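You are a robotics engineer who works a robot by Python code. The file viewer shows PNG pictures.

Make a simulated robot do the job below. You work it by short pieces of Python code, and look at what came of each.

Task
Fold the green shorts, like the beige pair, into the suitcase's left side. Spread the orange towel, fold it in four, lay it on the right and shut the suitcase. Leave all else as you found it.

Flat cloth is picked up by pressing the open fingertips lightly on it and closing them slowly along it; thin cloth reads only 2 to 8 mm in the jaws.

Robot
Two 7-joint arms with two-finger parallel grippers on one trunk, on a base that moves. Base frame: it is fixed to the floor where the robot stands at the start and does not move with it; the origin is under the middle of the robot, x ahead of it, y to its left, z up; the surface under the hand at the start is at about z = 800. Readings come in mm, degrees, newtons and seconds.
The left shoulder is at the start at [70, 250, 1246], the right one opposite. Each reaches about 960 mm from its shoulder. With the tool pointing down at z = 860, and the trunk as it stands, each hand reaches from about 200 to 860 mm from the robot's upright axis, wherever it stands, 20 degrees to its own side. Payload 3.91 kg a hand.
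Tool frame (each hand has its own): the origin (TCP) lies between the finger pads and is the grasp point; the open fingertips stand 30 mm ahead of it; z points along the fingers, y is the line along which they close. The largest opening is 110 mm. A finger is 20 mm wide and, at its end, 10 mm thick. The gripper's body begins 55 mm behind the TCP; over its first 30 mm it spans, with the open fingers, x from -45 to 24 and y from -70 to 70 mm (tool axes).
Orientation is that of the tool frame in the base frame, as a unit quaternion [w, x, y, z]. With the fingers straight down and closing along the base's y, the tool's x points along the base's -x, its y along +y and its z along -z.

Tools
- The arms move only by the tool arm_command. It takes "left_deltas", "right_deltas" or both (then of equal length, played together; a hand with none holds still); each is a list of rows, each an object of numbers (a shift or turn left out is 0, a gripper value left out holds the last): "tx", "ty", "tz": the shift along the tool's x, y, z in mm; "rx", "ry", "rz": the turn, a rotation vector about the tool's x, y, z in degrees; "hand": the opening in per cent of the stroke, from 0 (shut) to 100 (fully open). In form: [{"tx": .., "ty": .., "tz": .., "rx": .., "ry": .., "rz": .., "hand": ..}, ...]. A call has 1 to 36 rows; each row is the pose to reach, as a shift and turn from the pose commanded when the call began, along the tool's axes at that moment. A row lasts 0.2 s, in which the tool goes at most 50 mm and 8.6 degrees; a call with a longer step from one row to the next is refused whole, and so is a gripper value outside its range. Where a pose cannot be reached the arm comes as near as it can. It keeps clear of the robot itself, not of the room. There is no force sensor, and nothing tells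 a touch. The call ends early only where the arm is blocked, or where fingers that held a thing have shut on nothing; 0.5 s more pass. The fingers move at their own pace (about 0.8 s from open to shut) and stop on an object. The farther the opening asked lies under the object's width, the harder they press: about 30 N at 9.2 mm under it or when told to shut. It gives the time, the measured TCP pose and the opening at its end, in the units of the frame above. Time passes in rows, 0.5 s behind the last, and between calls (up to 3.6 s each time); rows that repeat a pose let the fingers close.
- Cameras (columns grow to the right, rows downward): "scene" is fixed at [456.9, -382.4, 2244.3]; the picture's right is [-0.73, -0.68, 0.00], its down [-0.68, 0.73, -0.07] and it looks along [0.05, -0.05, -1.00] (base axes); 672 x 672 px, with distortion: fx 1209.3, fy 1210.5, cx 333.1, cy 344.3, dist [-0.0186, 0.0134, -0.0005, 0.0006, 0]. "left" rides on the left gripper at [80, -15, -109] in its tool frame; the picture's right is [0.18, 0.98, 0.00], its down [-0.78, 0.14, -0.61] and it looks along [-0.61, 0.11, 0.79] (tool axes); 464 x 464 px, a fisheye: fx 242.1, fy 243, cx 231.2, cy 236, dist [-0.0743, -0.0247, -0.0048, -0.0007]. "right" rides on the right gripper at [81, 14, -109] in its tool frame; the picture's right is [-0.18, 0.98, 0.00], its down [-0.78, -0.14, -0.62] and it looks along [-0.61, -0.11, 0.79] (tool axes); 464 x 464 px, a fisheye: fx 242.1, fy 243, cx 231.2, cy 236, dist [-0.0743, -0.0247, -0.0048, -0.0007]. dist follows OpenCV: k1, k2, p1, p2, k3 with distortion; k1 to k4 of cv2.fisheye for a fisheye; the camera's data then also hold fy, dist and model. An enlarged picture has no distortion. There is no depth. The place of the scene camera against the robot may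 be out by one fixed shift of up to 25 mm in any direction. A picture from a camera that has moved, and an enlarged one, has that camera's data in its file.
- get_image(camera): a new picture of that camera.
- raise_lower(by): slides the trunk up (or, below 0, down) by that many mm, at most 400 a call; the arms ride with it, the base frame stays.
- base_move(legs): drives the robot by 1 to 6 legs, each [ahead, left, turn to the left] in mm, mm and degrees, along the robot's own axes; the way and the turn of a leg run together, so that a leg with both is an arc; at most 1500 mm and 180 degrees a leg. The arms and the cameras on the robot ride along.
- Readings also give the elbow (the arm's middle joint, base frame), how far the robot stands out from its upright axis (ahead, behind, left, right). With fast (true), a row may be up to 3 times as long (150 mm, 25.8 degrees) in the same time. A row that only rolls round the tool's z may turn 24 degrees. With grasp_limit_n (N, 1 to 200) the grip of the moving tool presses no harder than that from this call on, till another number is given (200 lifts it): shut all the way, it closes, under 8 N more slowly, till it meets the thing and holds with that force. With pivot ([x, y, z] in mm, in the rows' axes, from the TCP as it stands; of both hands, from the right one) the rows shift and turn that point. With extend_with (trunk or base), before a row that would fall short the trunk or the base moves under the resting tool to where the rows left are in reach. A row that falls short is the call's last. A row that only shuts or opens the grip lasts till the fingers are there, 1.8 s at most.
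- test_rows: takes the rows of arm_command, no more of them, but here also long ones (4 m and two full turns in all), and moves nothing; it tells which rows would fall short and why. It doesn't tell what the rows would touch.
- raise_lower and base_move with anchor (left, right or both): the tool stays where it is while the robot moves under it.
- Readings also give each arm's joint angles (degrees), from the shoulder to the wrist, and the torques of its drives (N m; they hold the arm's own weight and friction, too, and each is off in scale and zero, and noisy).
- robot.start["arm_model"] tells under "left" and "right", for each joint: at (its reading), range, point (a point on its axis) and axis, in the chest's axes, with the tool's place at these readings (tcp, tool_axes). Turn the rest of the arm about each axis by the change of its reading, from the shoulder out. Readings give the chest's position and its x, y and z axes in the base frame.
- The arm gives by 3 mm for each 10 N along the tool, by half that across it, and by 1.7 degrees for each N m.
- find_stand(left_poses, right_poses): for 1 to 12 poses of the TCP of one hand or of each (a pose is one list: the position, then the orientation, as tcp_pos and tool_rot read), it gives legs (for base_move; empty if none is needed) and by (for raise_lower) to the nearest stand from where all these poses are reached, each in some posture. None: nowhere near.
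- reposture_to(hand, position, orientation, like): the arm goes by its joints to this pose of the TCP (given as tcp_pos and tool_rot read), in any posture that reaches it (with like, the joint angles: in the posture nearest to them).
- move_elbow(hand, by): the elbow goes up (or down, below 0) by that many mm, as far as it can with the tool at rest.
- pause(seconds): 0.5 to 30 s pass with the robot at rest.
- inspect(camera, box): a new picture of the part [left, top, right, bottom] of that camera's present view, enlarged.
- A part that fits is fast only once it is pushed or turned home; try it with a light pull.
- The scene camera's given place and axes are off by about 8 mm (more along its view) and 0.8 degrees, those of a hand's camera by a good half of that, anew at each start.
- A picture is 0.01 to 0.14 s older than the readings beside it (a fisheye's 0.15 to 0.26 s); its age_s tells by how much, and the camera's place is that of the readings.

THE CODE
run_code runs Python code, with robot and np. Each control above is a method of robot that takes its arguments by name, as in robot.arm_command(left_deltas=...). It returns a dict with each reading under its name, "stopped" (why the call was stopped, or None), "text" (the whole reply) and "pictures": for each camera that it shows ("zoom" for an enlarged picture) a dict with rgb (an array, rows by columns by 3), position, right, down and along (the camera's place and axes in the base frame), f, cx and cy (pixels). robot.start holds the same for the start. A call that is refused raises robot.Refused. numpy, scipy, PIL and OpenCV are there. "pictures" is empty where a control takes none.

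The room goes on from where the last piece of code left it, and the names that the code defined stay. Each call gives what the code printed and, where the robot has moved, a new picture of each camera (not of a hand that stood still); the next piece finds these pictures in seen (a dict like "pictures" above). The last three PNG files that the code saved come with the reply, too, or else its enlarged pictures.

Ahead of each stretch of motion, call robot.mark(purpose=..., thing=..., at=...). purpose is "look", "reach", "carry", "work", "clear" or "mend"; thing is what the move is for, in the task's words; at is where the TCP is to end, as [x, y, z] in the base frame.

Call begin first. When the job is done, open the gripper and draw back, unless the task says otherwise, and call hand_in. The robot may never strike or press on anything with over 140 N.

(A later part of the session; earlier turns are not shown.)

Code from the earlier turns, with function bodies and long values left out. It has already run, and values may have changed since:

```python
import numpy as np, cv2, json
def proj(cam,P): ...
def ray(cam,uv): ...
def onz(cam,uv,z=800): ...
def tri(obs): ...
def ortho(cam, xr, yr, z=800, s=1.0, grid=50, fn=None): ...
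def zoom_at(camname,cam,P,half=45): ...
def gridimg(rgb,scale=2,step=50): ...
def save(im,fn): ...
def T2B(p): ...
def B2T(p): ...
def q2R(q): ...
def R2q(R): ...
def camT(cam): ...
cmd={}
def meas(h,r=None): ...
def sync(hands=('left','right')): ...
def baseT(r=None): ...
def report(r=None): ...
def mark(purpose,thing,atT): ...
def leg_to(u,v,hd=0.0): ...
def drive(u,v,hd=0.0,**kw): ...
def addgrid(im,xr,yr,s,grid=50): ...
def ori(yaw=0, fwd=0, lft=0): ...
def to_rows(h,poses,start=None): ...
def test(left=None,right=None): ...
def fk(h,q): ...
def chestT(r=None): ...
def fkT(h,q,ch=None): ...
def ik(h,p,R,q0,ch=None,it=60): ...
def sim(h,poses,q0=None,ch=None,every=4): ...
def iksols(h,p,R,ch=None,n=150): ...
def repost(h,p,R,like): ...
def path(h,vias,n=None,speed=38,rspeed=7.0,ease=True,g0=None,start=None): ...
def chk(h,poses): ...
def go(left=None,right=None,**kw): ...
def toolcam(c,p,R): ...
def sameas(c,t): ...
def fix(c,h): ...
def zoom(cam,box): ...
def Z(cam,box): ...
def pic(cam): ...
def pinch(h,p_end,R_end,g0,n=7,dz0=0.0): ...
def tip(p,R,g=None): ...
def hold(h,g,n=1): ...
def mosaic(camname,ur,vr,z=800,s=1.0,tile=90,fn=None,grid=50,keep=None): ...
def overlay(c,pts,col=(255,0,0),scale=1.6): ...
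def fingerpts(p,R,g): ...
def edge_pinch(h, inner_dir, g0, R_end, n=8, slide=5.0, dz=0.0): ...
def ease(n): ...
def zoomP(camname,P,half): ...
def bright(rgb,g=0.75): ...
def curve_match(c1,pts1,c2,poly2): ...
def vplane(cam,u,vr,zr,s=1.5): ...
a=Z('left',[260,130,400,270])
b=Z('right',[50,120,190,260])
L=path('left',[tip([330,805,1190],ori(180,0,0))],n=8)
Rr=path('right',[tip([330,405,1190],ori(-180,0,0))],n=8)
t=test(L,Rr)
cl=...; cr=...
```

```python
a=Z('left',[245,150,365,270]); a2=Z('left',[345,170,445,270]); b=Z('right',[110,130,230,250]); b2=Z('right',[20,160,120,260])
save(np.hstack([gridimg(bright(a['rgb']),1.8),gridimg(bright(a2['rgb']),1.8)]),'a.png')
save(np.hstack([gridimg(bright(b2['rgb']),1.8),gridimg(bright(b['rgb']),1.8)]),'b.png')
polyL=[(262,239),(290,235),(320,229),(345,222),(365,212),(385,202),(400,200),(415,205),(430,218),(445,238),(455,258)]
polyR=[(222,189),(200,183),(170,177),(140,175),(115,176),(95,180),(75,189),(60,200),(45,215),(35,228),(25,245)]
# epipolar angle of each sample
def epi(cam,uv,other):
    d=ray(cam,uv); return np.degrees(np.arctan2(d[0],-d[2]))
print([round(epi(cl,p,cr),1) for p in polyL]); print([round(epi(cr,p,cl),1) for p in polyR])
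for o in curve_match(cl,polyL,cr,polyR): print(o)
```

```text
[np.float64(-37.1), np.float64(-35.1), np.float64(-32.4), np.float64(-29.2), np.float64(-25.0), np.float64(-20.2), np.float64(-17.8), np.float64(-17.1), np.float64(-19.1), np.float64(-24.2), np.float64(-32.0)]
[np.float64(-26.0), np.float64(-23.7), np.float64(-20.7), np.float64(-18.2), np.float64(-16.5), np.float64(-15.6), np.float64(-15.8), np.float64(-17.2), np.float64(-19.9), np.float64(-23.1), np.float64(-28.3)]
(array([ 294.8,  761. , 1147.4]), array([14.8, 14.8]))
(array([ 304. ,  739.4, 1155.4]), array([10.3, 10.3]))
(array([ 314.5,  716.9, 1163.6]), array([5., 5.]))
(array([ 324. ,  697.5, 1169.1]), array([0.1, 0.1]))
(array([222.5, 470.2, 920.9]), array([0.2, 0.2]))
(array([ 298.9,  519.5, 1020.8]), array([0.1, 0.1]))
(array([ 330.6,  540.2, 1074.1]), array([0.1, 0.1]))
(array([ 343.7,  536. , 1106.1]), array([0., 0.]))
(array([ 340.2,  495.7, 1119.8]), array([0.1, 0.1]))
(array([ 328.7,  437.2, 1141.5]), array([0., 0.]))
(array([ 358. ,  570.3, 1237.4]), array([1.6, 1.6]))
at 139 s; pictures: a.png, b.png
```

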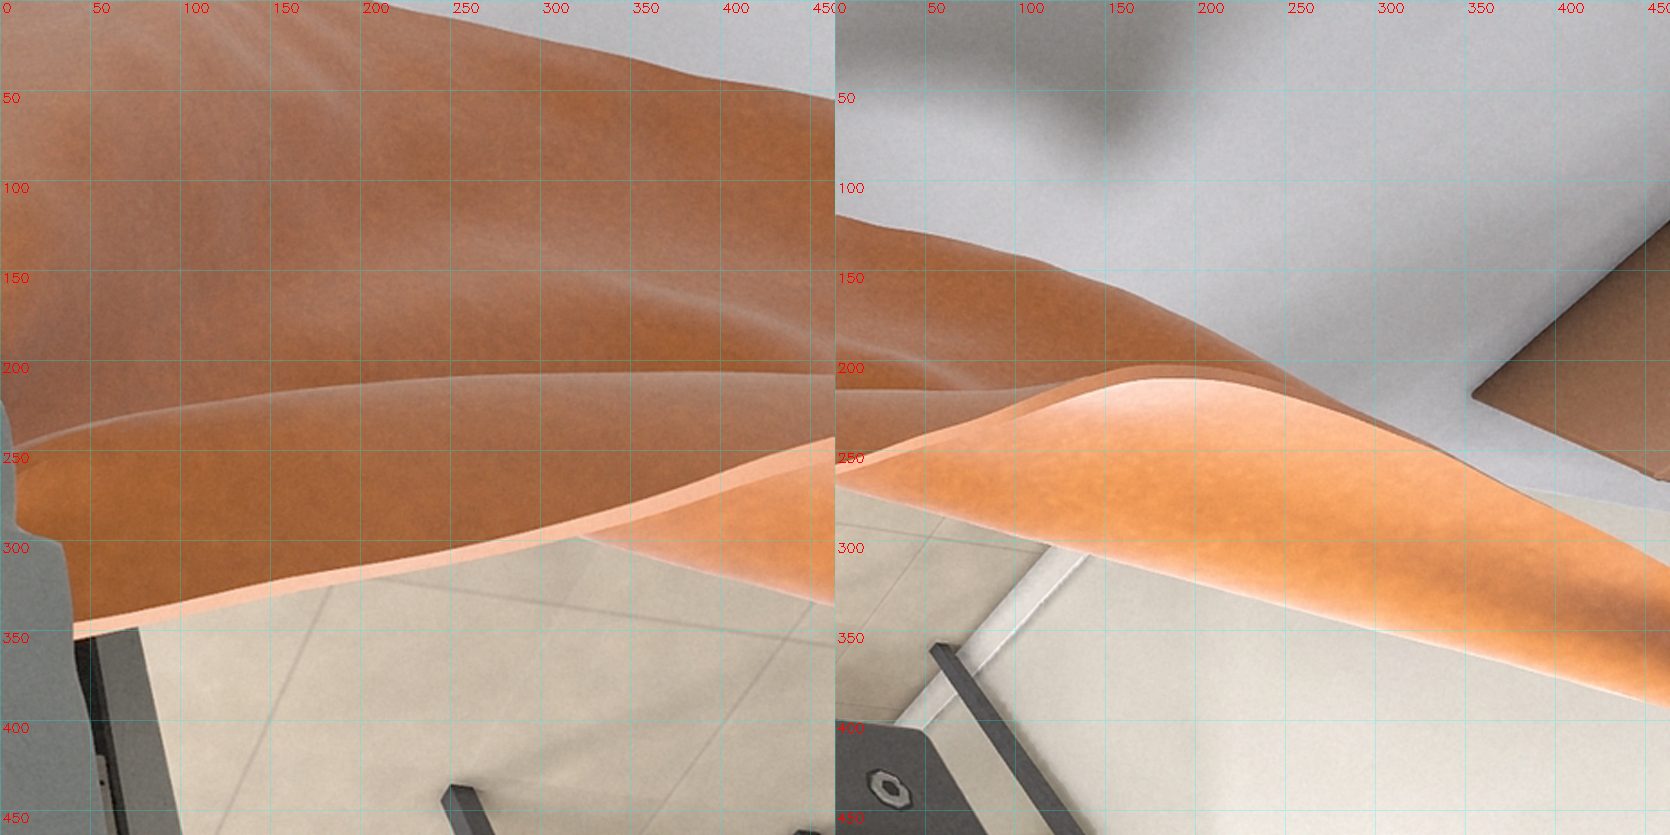

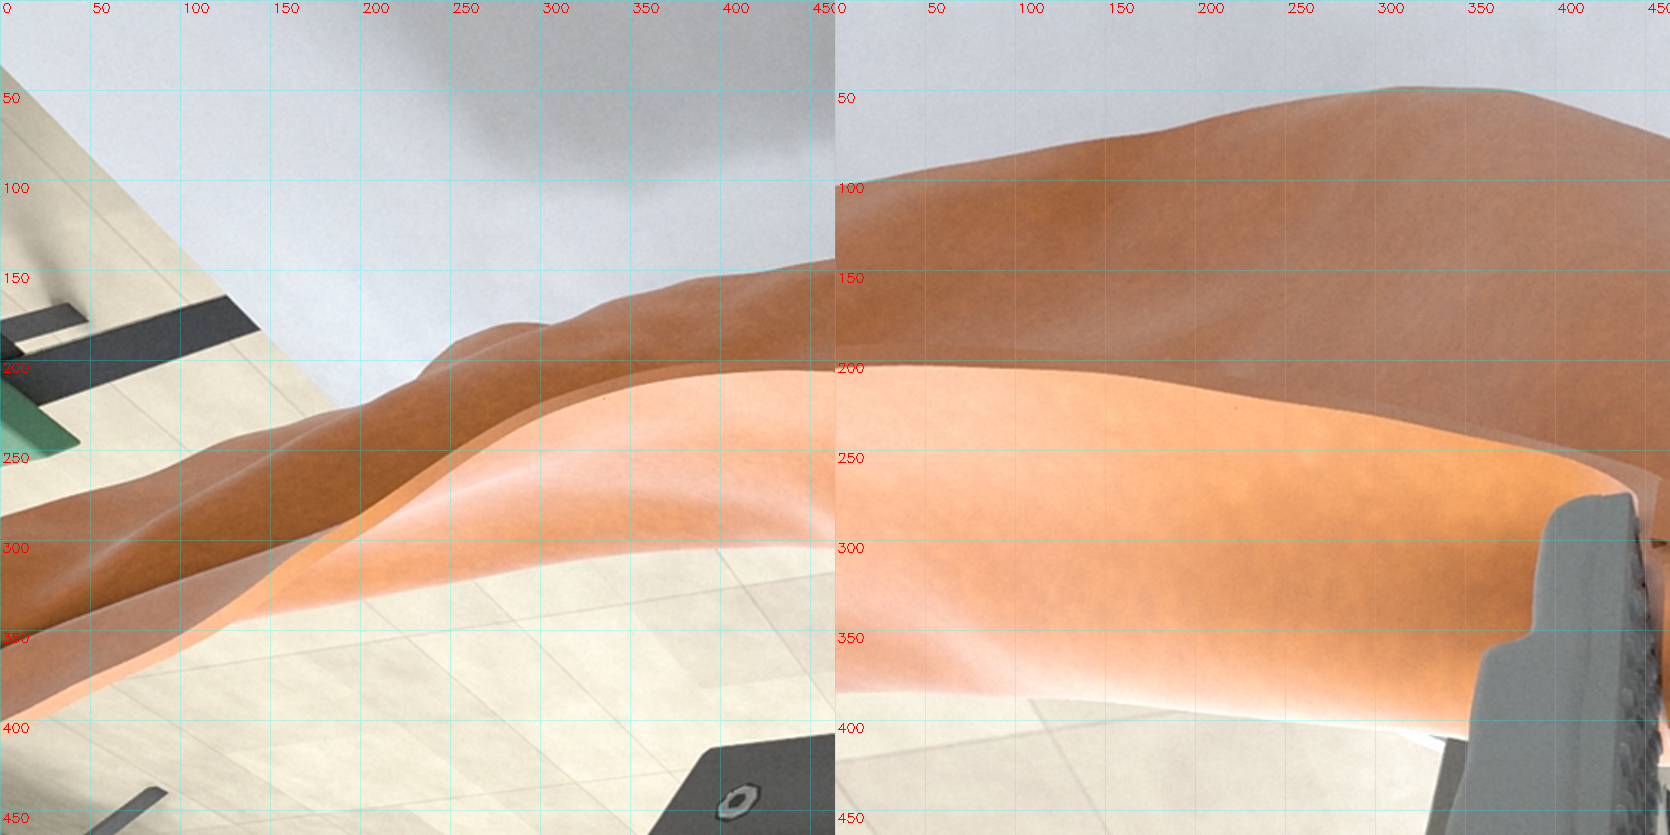

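```python
vl,vr=828,404
way=[(225,1175,-12),(165,1090,-22),(168,975,-25)]
L=path('left',[tip([u,vl-(10 if i==0 else 0),z],ori(180,t)) for i,(u,z,t) in enumerate(way)],n=12)
Rr=path('right',[tip([u,vr,z],ori(-180,t)) for u,z,t in way],n=12)
way2=[(240,890,-22),(350,850,-16),(500,835,-10),(575,812,-8)]
t=test(L+[tip([u,vl,z],ori(180,t)) for u,z,t in way2],Rr+[tip([u,vr,z],ori(-180,t)) for u,z,t in way2])
if 'every row' in t['text']:
    mark('work','orange towel',L[-1][0])
    r=go(L,Rr)
```

```text
every row is in reach
L (np.float64(35.2), np.float64(3.7), 12)
R (np.float64(35.1), np.float64(3.7), 12)
t 141.5 stopped: None base [-1.507e+02  6.015e+02  3.000e-01] chest z 1246.6
  left [ 180.   828.8 1002.6] z [-0.42  0.   -0.91] y [-0. -1. -0.] w 5.5  d=[-0.7  0.8  0.4] da=0.1
     q [91.5, 56.8, -105.1, 133.0, -74.7, 85.9, 73.7] tq [15.5, 0.03, 7.47, 0.69, 0.36, 0.14, -0.02] elbow [ 155. 1177. 1248.]
  right [ 180.5  404.3 1002.3] z [-0.42  0.   -0.91] y [ 0. -1. -0.] w 6.2  d=[-0.2  0.3  0.1] da=0.2
     q [83.7, 53.2, -96.3, 132.5, -76.0, 88.8, 78.6] tq [17.89, -1.23, 5.7, 1.94, 0.29, -0.1, 0.11] elbow [ 174.   44. 1217.]
at 142 s; pictures: scene, right, left
```

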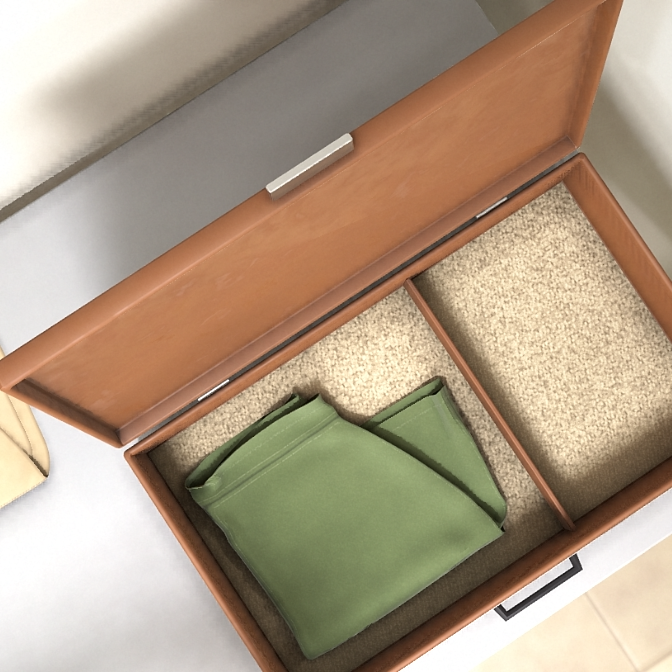

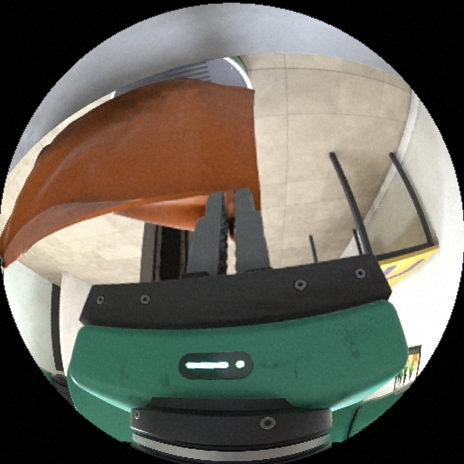

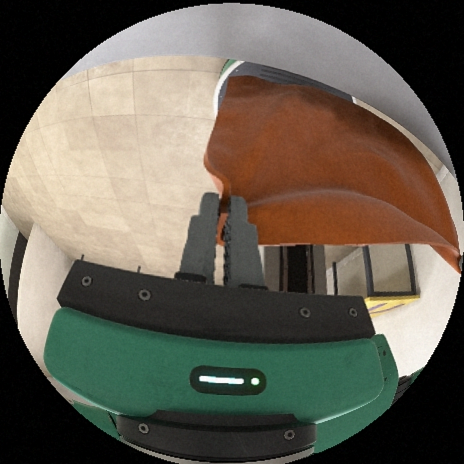

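```python
cl=pic('left');cr=pic('right')
save(bright(np.hstack([vplane(cl,168,(340,890),(620,1030)),vplane(cr,168,(340,890),(620,1030))]),0.6),'a.png')
a=Z('left',[180,130,310,260]); b=Z('right',[150,130,280,260])
save(np.hstack([gridimg(bright(a['rgb'],0.6),1.8),gridimg(bright(b['rgb'],0.6),1.8)]),'b.png')
```

```text
at 147 s; pictures: a.png, b.png
```

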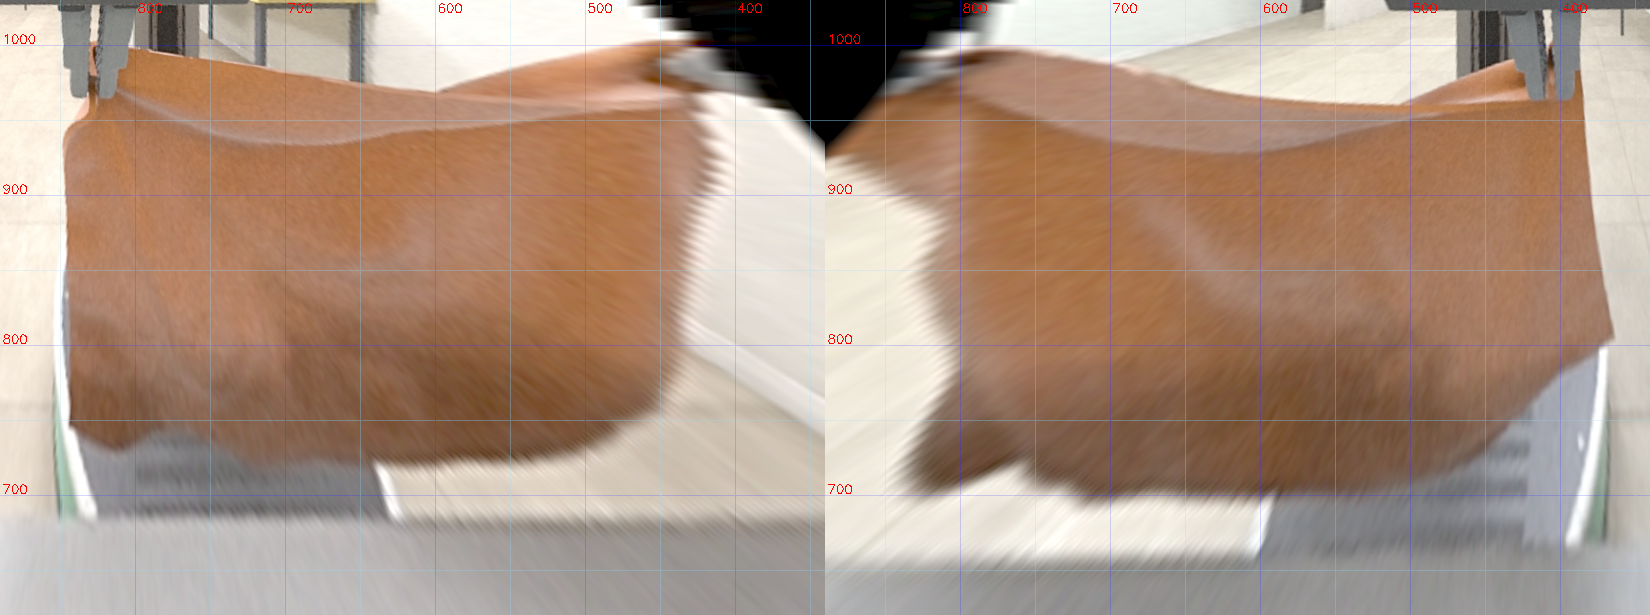

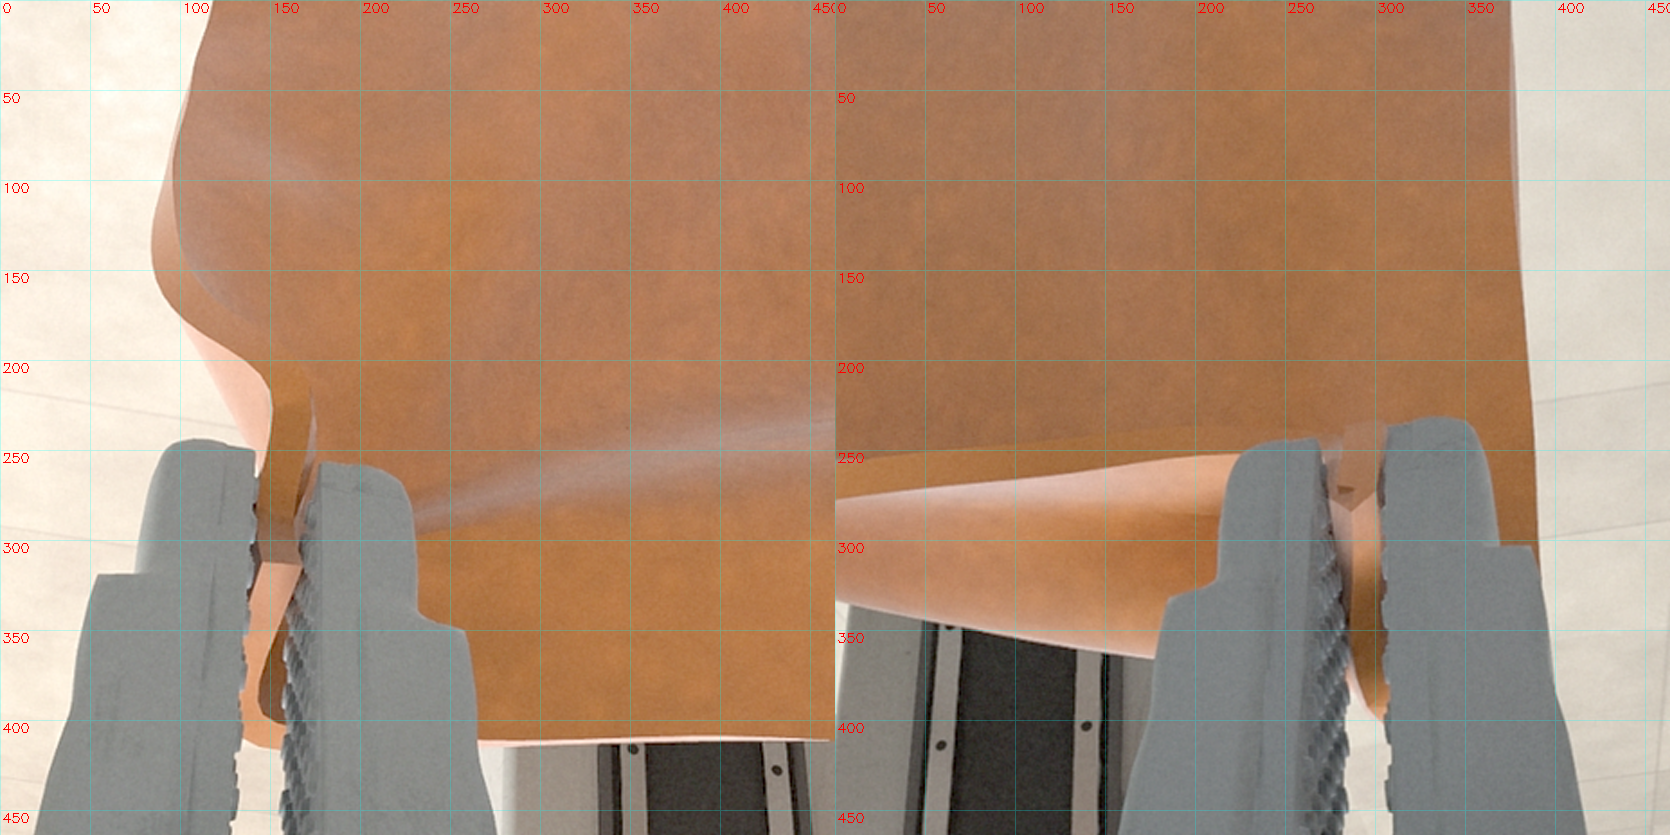

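```python
way2=[(215,900,-24),(300,858,-20),(420,842,-15),(520,832,-11),(560,822,-10)]
L=path('left',[tip([u,vl,z],ori(180,t)) for u,z,t in way2],n=19)
Rr=path('right',[tip([u,vr,z],ori(-180,t)) for u,z,t in way2],n=19)
t=test(L,Rr)
if 'every row' in t['text']:
    mark('work','orange towel',L[-1][0])
    r=go(L,Rr)
```

```text
every row is in reach
L (np.float64(26.7), np.float64(1.1), 19)
R (np.float64(26.7), np.float64(1.1), 19)
t 150.8 stopped: None base [-1.507e+02  6.015e+02  3.000e-01] chest z 1247.4
  left [565.  827.2 852.4] z [-0.18  0.   -0.98] y [-0. -1. -0.] w 5.8  d=[-0.3 -0.8  0.9] da=0.3
     q [78.7, 23.2, -102.9, 54.3, -83.4, 78.5, 30.4] tq [27.99, 1.03, 7.16, -0.97, -0.03, -0.02, -0.04] elbow [ 287.  993. 1170.]
  right [565.5 403.6 851.8] z [-0.18  0.   -0.98] y [-0. -1. -0.] w 6.0  d=[ 0.3 -0.4  0.3] da=0.3
     q [76.3, 21.5, -97.4, 53.7, -87.5, 80.7, 32.4] tq [29.66, -1.83, 5.35, 0.15, -0.11, -0.19, 0.05] elbow [ 288.  224. 1155.]
at 151 s; pictures: scene, right, left
```

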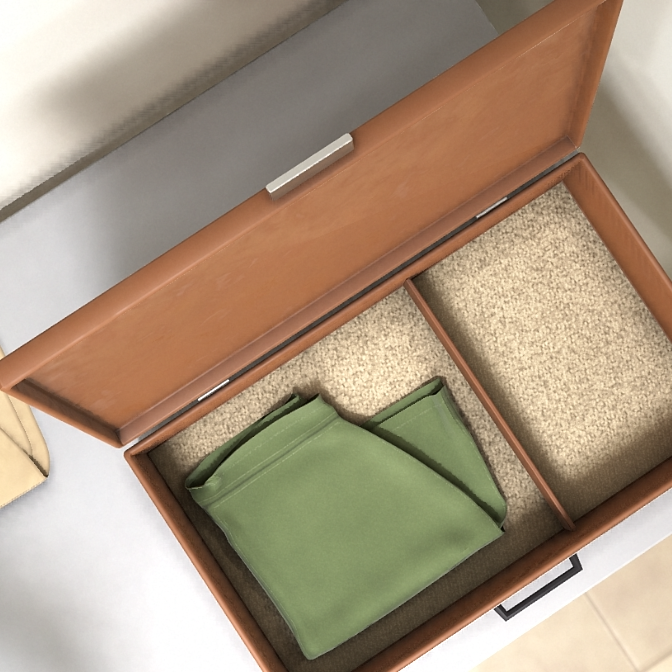

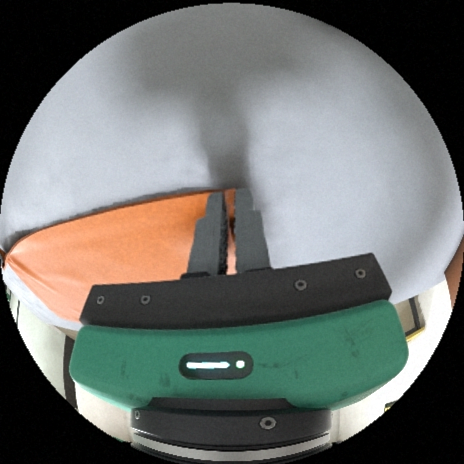

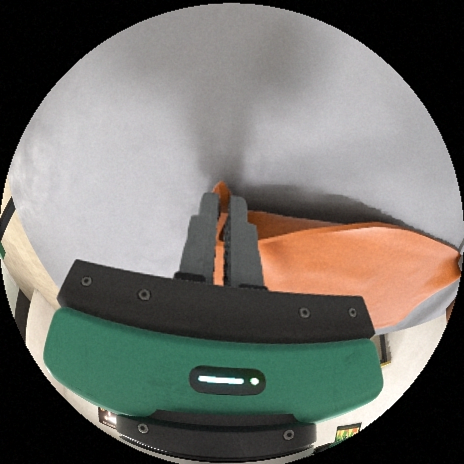

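```python
L=hold('left',22)+path('left',[tip([572,vl+8,826],ori(180,-8),44),tip([585,vl+8,880],ori(170,-4),46),tip([555,vl-5,990],ori(100,0),46)],n=17,g0=22)
Rr=hold('right',22)+path('right',[tip([566,vr-8,826],ori(-180,-8),44),tip([575,vr-8,880],ori(-170,-4),46),tip([555,vr+5,990],ori(-100,0),46)],n=17,g0=22)
print(chk('left',L),chk('right',Rr))
t=test(L,Rr)
if 'every row' in t['text']:
    mark('clear','orange towel',L[-1][0])
    r=go(L,Rr)
    a=mosaic('left',(200,640),(570,920),z=803,s=1.9); b=mosaic('right',(200,640),(320,670),z=803,s=1.9)
    save(np.hstack([a,b]),'a.png')
```

```text
(np.float64(32.2), np.float64(5.5), 18) (np.float64(30.0), np.float64(5.4), 18)
every row is in reach
L (np.float64(32.2), np.float64(5.5), 18)
R (np.float64(30.0), np.float64(5.4), 18)
t 155.0 stopped: None base [-1.506e+02  6.015e+02  3.000e-01] chest z 1248.4
  left [ 554.7  822.5 1021.2] z [ 0.  0. -1.] y [-0.98 -0.18 -0.  ] w 44.9  d=[-0.3 -0.5  1.2] da=0.2
     q [92.2, 33.5, -99.0, 76.6, -86.7, 82.6, -37.2] tq [25.7, -0.83, 9.12, -1.74, 0.04, -0.02, -0.08] elbow [ 265. 1058. 1259.]
  right [ 555.3  408.  1020.3] z [ 0.    0.01 -1.  ] y [ 0.98 -0.17  0.  ] w 46.9  d=[ 0.3 -1.   0.3] da=0.4
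     q [89.0, 31.4, -93.7, 76.0, -89.9, 85.2, -35.3] tq [27.72, -2.79, 7.99, -0.15, 0.1, -0.29, 0.06] elbow [ 273.  162. 1241.]
at 155 s; pictures: scene, right, left, a.png
```

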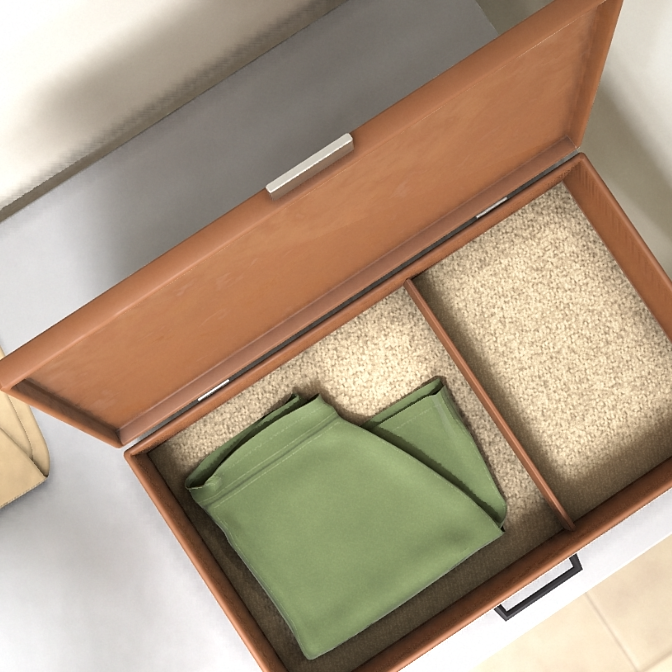

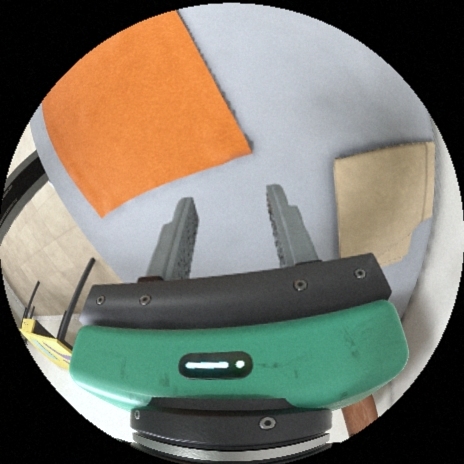

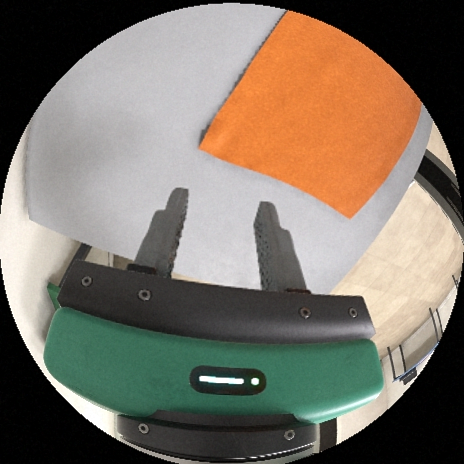

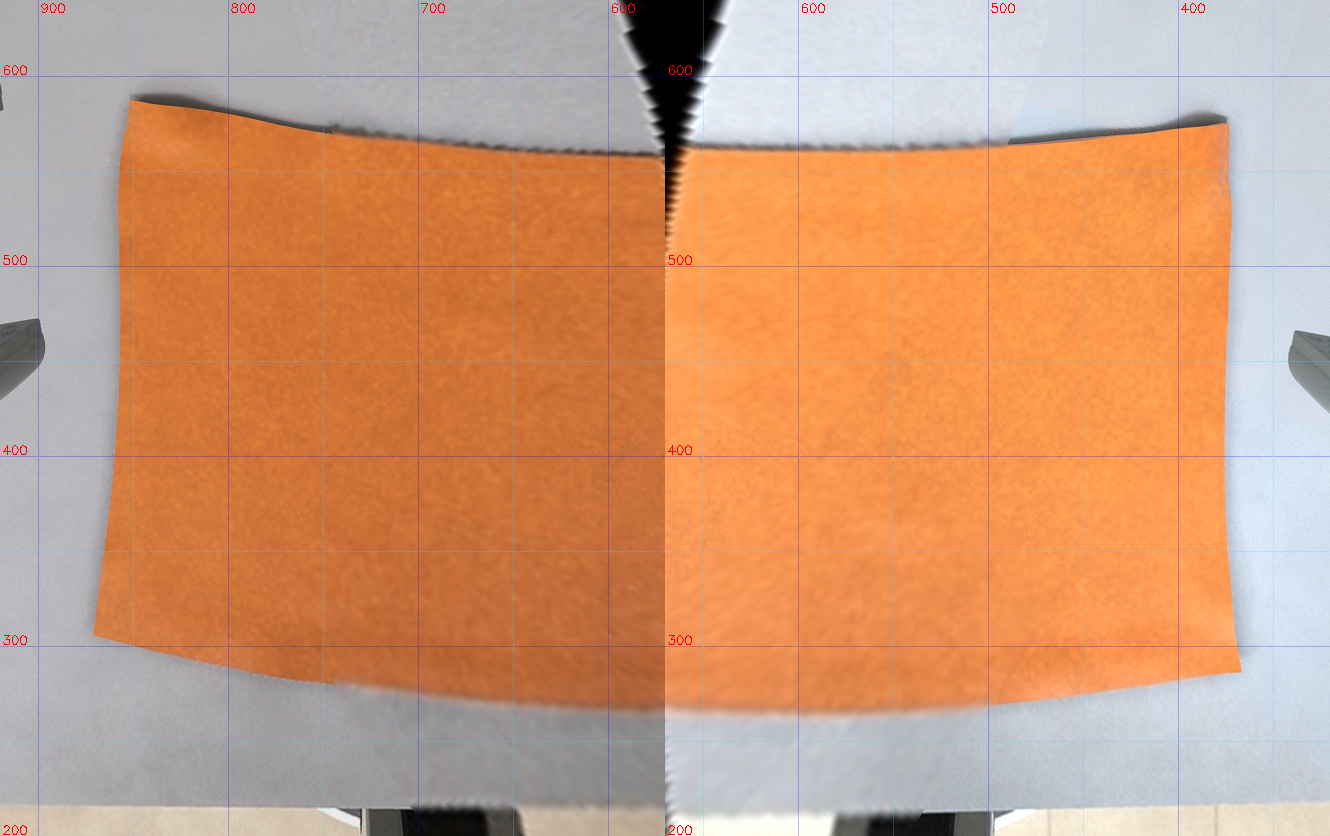

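```python
sync()
OLt=ori(84,3,0); ORt=ori(-86,3,0)
pLt=np.array([315,850,802.]); pRt=np.array([299,388,802.])
L=path('left',[tip(pLt+[40,-3,95],OLt,44),tip(pLt+[0,0,35],OLt,44)],n=11)
Rr=path('right',[tip(pRt+[40,3,95],ORt,44),tip(pRt+[0,0,35],ORt,44)],n=11)
fl=[tip(pLt,OLt),tip([440,846,900],ori(88,-8)),tip([550,841,822],ori(90,-25)),tip([590,841,822],ori(90,-8))]
fr=[tip(pRt,ORt),tip([430,386,900],ori(-88,-8)),tip([538,385,822],ori(-90,-25)),tip([578,385,822],ori(-90,-8))]
t=test(L+fl,Rr+fr)
if 'every row' in t['text']:
    mark('reach','orange towel',L[-1][0])
    r=go(L,Rr)
    a=Z('left',[150,110,310,270]); b=Z('right',[150,110,310,270])
    save(np.hstack([overlay(a,fingerpts(pLt,OLt,44),(0,0,255)),overlay(b,fingerpts(pRt,ORt,44),(0,0,255))]),'a.png')
```

```text
every row is in reach
L (np.float64(34.6), np.float64(2.3), 11)
R (np.float64(36.5), np.float64(2.0), 11)
t 157.7 stopped: None base [-1.507e+02  6.015e+02  3.000e-01] chest z 1247.4
  left [312.9 851.1 867.3] z [ 0.05  0.   -1.  ] y [-0.99  0.11 -0.05] w 44.9  d=[-0.5  1.1  0.3] da=0.2
     q [81.5, 53.9, -111.8, 119.4, -112.8, 67.0, -24.7] tq [16.51, 0.85, 8.09, 1.55, 0.06, 0.0, -0.07] elbow [ 167. 1165. 1203.]
  right [296.8 388.1 867.8] z [ 0.05 -0.01 -1.  ] y [1.   0.07 0.05] w 43.9  d=[-0.6  0.1  0.8] da=0.5
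     q [75.7, 51.0, -105.6, 121.7, -115.7, 72.3, -17.4] tq [18.68, -0.14, 6.04, 3.06, 0.01, -0.19, 0.02] elbow [ 177.   54. 1177.]
at 158 s; pictures: scene, right, left, a.png
```

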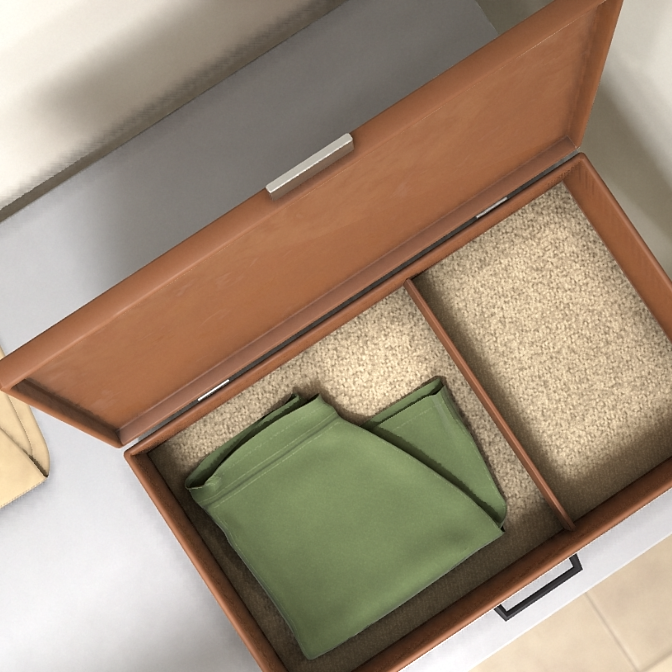

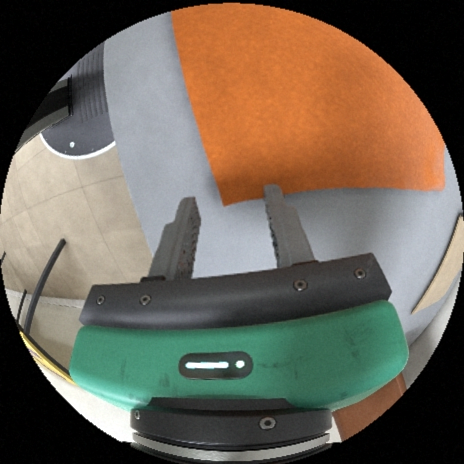

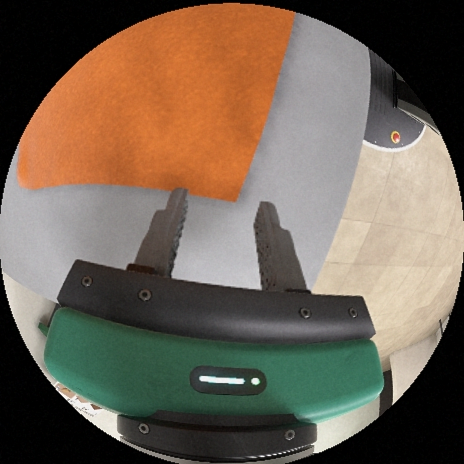

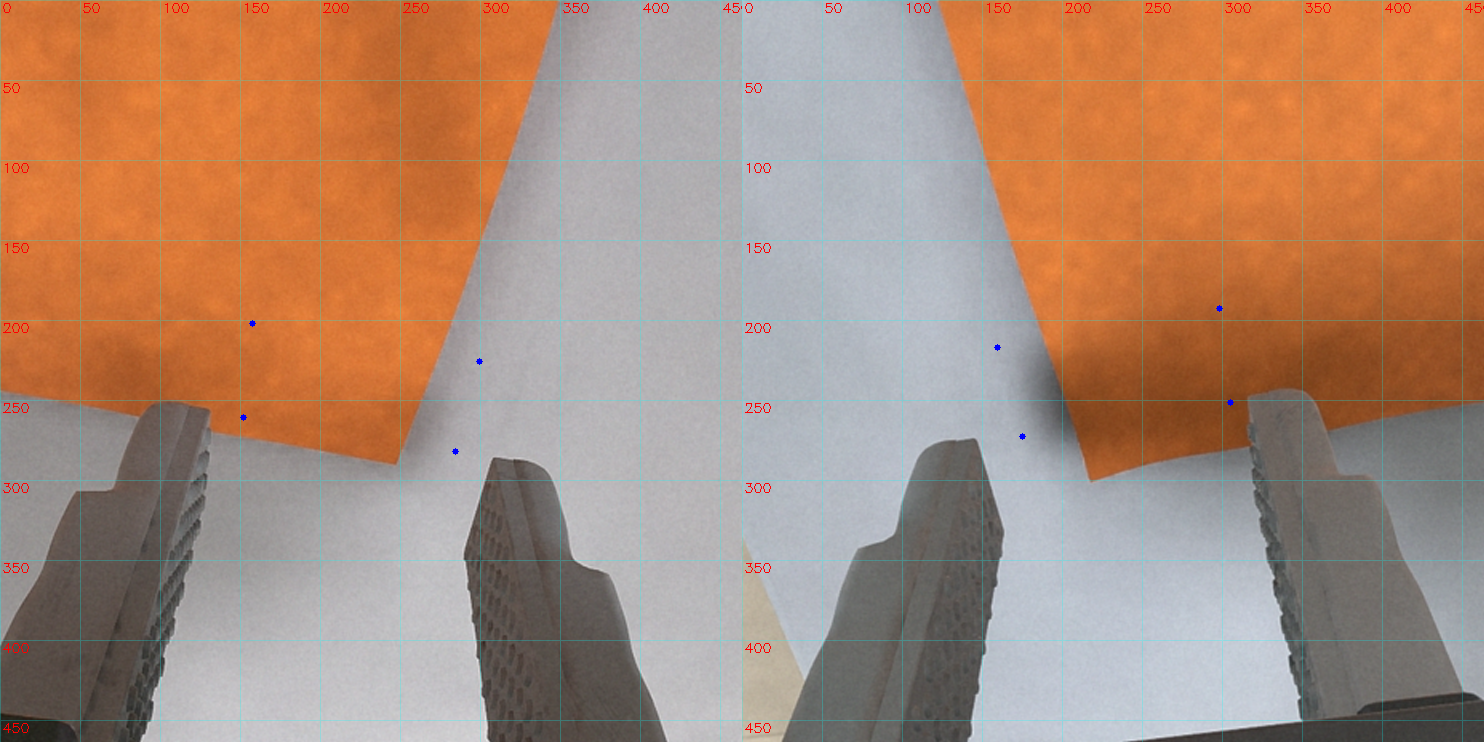

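```python
print(onz(a,(248,290),804).round(1),onz(b,(217,301),804).round(1))
pLt=np.array([319,847,801.5]); pRt=np.array([302,390,801.5])
def down_pinch(h,vias,n,inner,g0,R_end,**kw):
    P=path(h,vias,n=n); keep=cmd[h]; cmd[h]=(P[-1][0],P[-1][1])
    Q=edge_pinch(h,inner,g0,R_end,**kw); cmd[h]=keep
    return P+[P[-1]]+Q
L=down_pinch('left',[tip(pLt,OLt,44)],5,[1,0,0],44,OLt,n=7,slide=5) if False else None
def down_pinch(h,vias,nd,inner,g0,R_end,**kw):
    P=path(h,vias,n=nd); keep=cmd[h]; cmd[h]=(P[-1][0],P[-1][1])
    Q=edge_pinch(h,inner,g0,R_end,**kw); cmd[h]=keep
    return P+[P[-1]]+Q
L=down_pinch('left',[tip(pLt,OLt,44)],5,[1,0,0],44,OLt,n=7,slide=5)
Rr=down_pinch('right',[tip(pRt,ORt,44)],5,[1,0,0],44,ORt,n=7,slide=5)
mark('reach','orange towel',L[-1][0])
r=go(L,Rr)
a=Z('left',[150,120,310,280]); b=Z('right',[150,120,310,280])
save(np.hstack([gridimg(a['rgb'],1.6),gridimg(b['rgb'],1.6)]),'a.png')
```

```text
[306.  864.8 804. ] [290.6 365.2 804. ]
L (np.float64(11.0), np.float64(0.0), 15)
R (np.float64(11.0), np.float64(0.0), 15)
t 160.9 stopped: None base [-1.507e+02  6.015e+02  3.000e-01] chest z 1248.0
  left [329.4 846.  833.6] z [ 0.05  0.   -1.  ] y [-0.99  0.11 -0.05] w 4.4  d=[-0.4  0.9  1.2] da=0.2
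     q [78.0, 50.7, -111.8, 113.7, -114.4, 64.3, -25.6] tq [17.31, 1.87, 7.37, 1.04, -0.13, -0.17, -0.12] elbow [ 181. 1151. 1186.]
  right [311.3 391.6 835.2] z [ 0.05 -0.   -1.  ] y [1.   0.07 0.05] w 4.6  d=[-1.6  0.4  2.8] da=0.5
     q [73.5, 48.4, -106.9, 116.3, -117.2, 69.1, -18.7] tq [16.94, -0.7, 4.34, 1.73, -0.36, -0.34, 0.02] elbow [ 187.   66. 1163.]
at 161 s; pictures: scene, right, left, a.png
```

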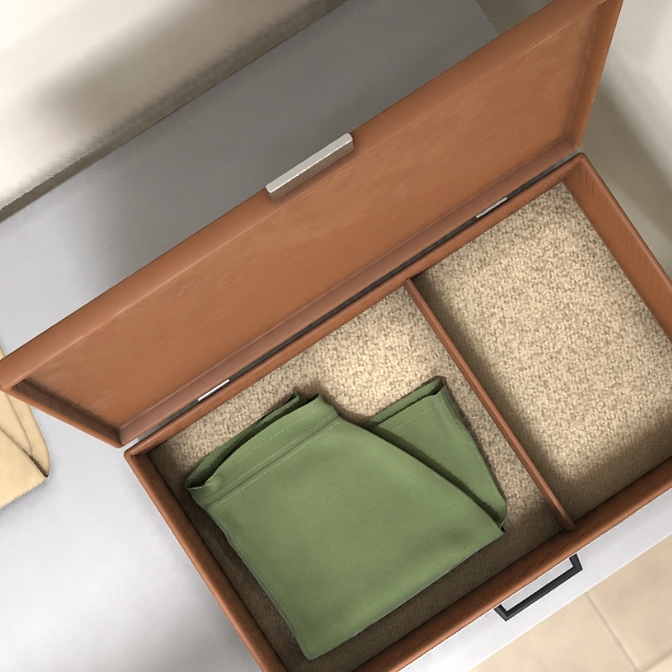

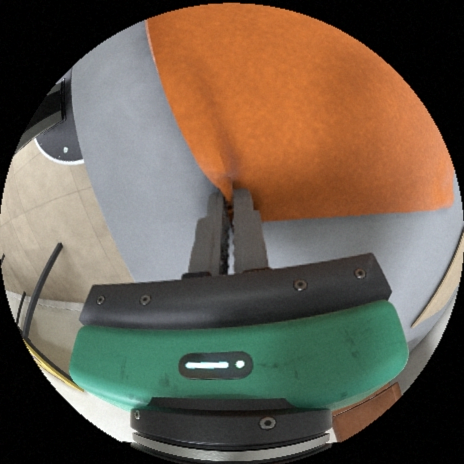

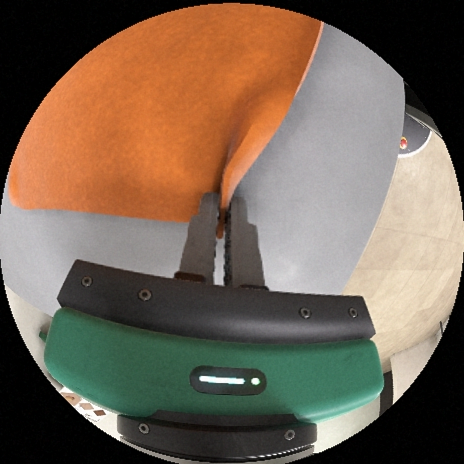

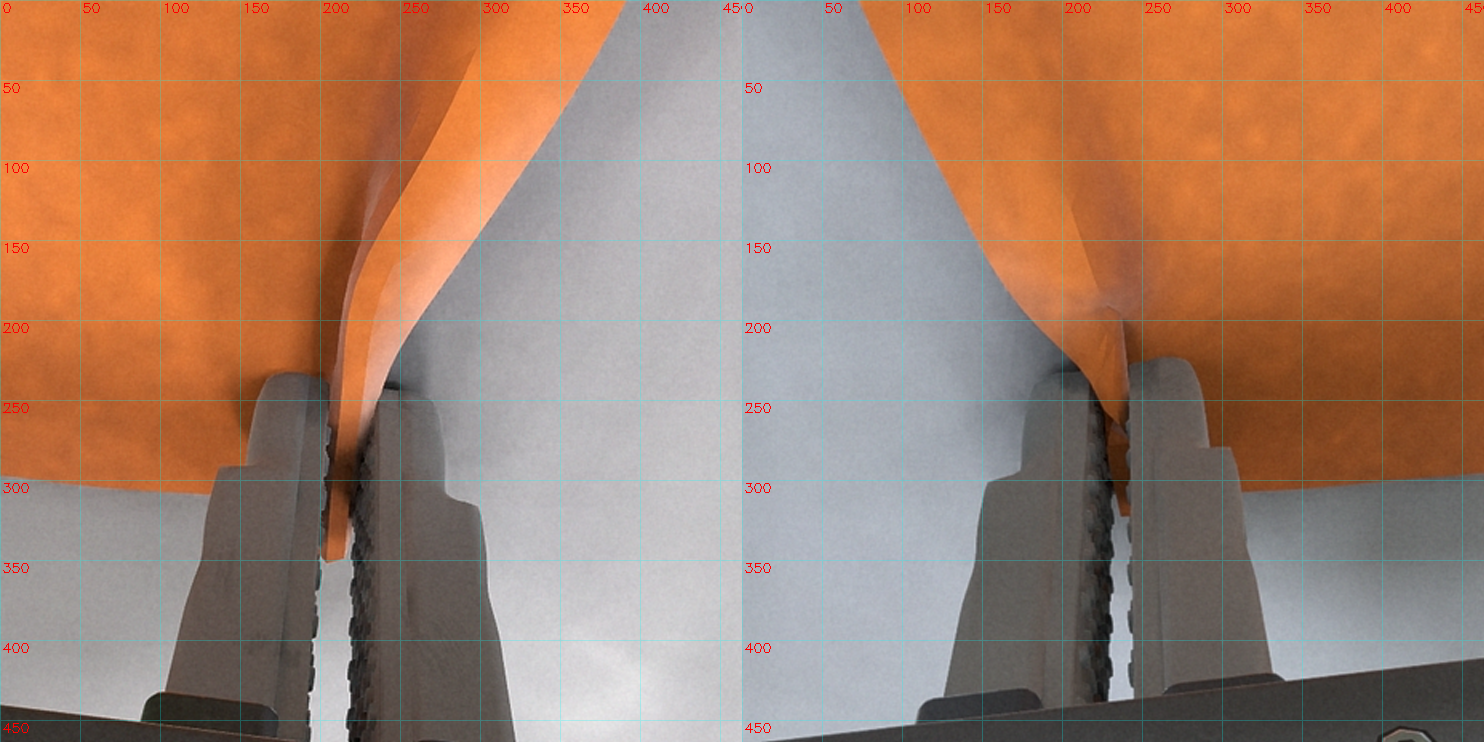

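```python
L=path('left',[tip([350,849,848],ori(86,2)),tip([400,850,888],ori(88,-3)),tip([455,849,900],ori(90,-10)),tip([510,846,868],ori(92,-19)),tip([546,842,822],ori(94,-25))],n=17)
Rr=path('right',[tip([333,388,848],ori(-87,2)),tip([386,387,890],ori(-88,-3)),tip([442,386,902],ori(-90,-10)),tip([498,386,869],ori(-91,-19)),tip([535,389,822],ori(-92,-25))],n=17)
t=test(L,Rr)
if 'every row' in t['text']:
    mark('work','orange towel',L[-1][0])
    r=go(L,Rr)
    cl=pic('left');cr=pic('right')
    a=ortho(cl,(370,640),(650,920),z=806,s=2.5); b=ortho(cr,(370,640),(320,590),z=806,s=2.5)
    save(np.hstack([a,b]),'a.png')
```

```text
every row is in reach
L (np.float64(21.4), np.float64(2.7), 17)
R (np.float64(21.9), np.float64(2.7), 17)
t 164.8 stopped: None base [-1.507e+02  6.015e+02  3.000e-01] chest z 1248.4
  left [559.9 841.6 848. ] z [-0.43  0.01 -0.9 ] y [-0.9  -0.06  0.43] w 4.1  d=[ 1.3 -0.4 -1.2] da=0.5
     q [76.1, 14.5, -102.8, 33.0, -76.0, 93.6, -68.7] tq [28.65, 1.02, 4.64, -1.89, 0.09, 0.37, -0.06] elbow [ 300.  934. 1150.]
  right [547.5 388.9 848.3] z [-0.42 -0.   -0.91] y [ 0.9  -0.03 -0.42] w 4.6  d=[-0.2 -0.1 -0.9] da=0.2
     q [75.1, 16.1, -98.4, 39.9, -79.8, 93.7, -64.6] tq [30.52, -2.4, 3.31, 0.01, 0.07, 0.1, 0.1] elbow [ 297.  262. 1145.]
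at 165 s; pictures: scene, right, left, a.png
```

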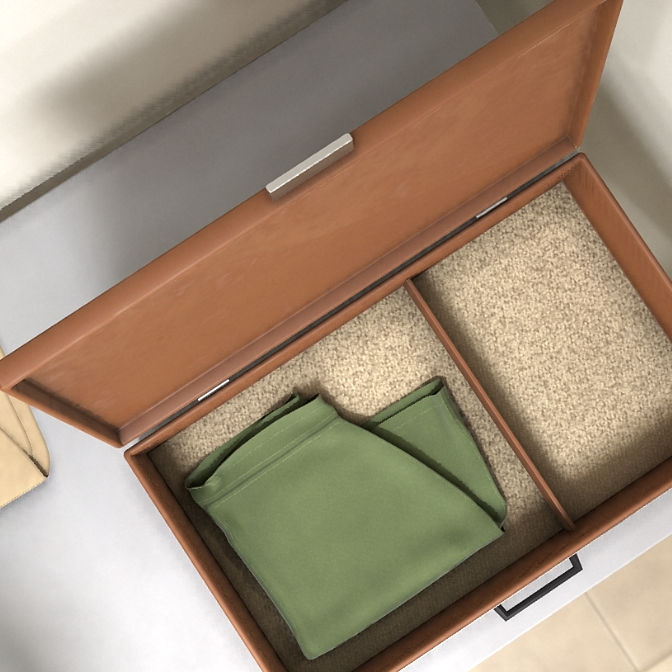

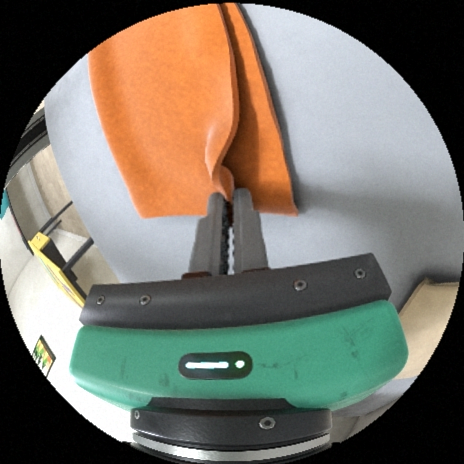

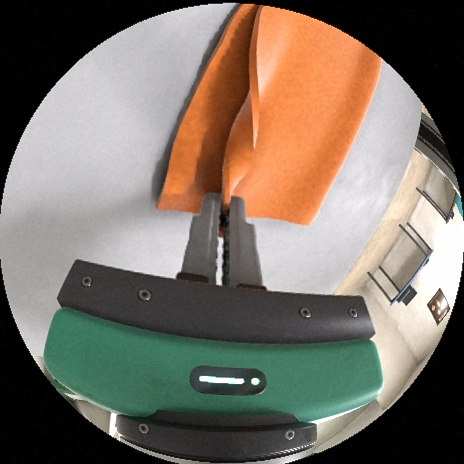

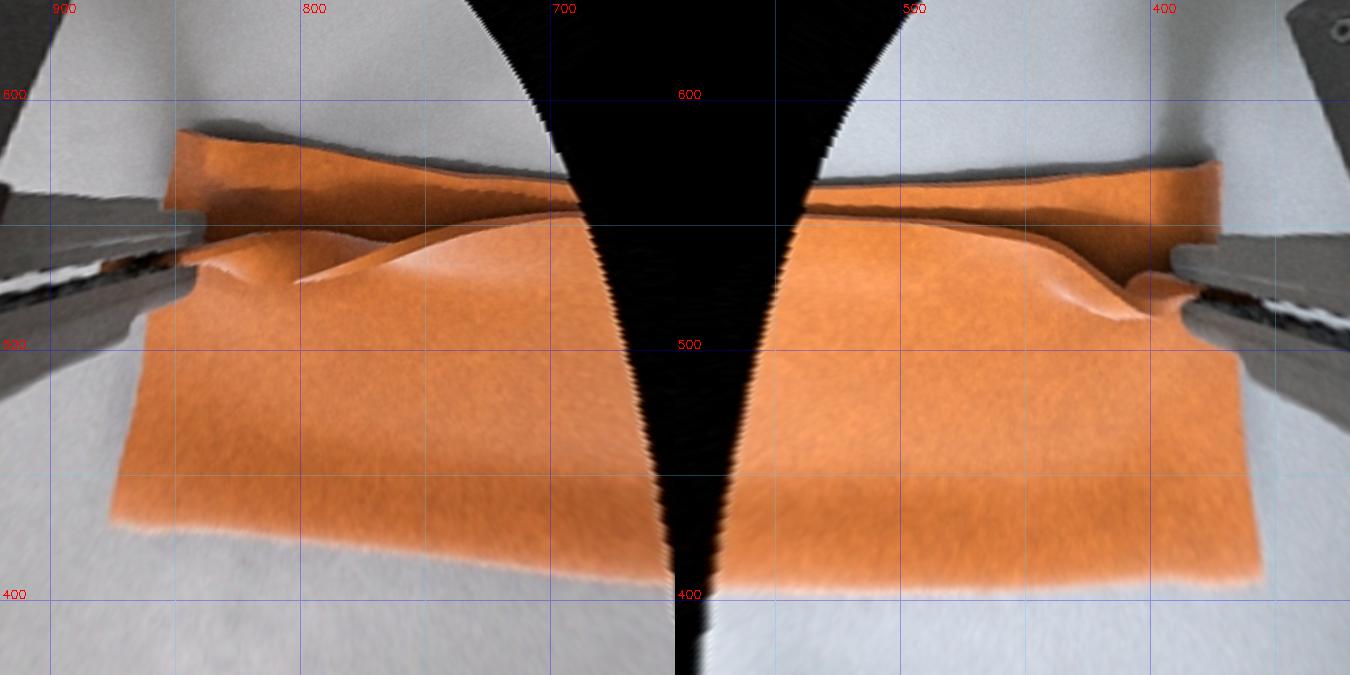

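```python
L=path('left',[tip([552,841,821],ori(94,-23),14),tip([562,841,821],ori(94,-18),26),tip([588,841,823],ori(94,-6),28),tip([592,840,880],ori(105,-2),40),tip([570,830,980],ori(160,-4),50)],n=18,g0=14)
Rr=path('right',[tip([541,389,821],ori(-92,-23),14),tip([551,389,821],ori(-92,-18),26),tip([577,389,823],ori(-92,-6),28),tip([570,400,880],ori(-85,-2),40),tip([490,520,1010],ori(-40,2),50)],n=18,g0=14)
print(chk('left',L),chk('right',Rr))
t=test(L,Rr)
if 'every row' in t['text']:
    mark('clear','orange towel',L[-1][0])
    r=go(L,Rr)
    a=mosaic('left',(370,640),(570,920),z=806,s=2.2); b=mosaic('right',(370,640),(320,670),z=806,s=2.2)
    save(np.hstack([a,b]),'a.png')
```

```text
(np.float64(32.3), np.float64(5.3), 18) (np.float64(31.3), np.float64(4.6), 18)
every row is in reach
L (np.float64(32.3), np.float64(5.3), 18)
R (np.float64(31.3), np.float64(4.6), 18)
t 169.0 stopped: None base [-1.507e+02  6.015e+02  3.000e-01] chest z 1247.5
  left [ 572.5  830.6 1009.1] z [-0.07  0.   -1.  ] y [-0.34 -0.94  0.02] w 49.0  d=[ 0.4  0.6 -0.8] da=0.2
     q [94.0, 29.5, -104.8, 67.8, -79.7, 82.6, 16.7] tq [26.4, -1.13, 8.61, -2.41, 0.06, 0.04, -0.16] elbow [ 277. 1033. 1268.]
  right [ 489.1  521.3 1039.1] z [ 0.03 -0.   -1.  ] y [0.64 0.76 0.02] w 50.4  d=[ 0.2  1.3 -0.9] da=0.4
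     q [93.0, 24.9, -96.6, 88.0, -89.0, 84.1, -76.8] tq [26.81, -2.55, 8.05, -0.69, 0.01, -0.2, 0.07] elbow [ 292.  203. 1265.]
at 169 s; pictures: scene, right, left, a.png
```

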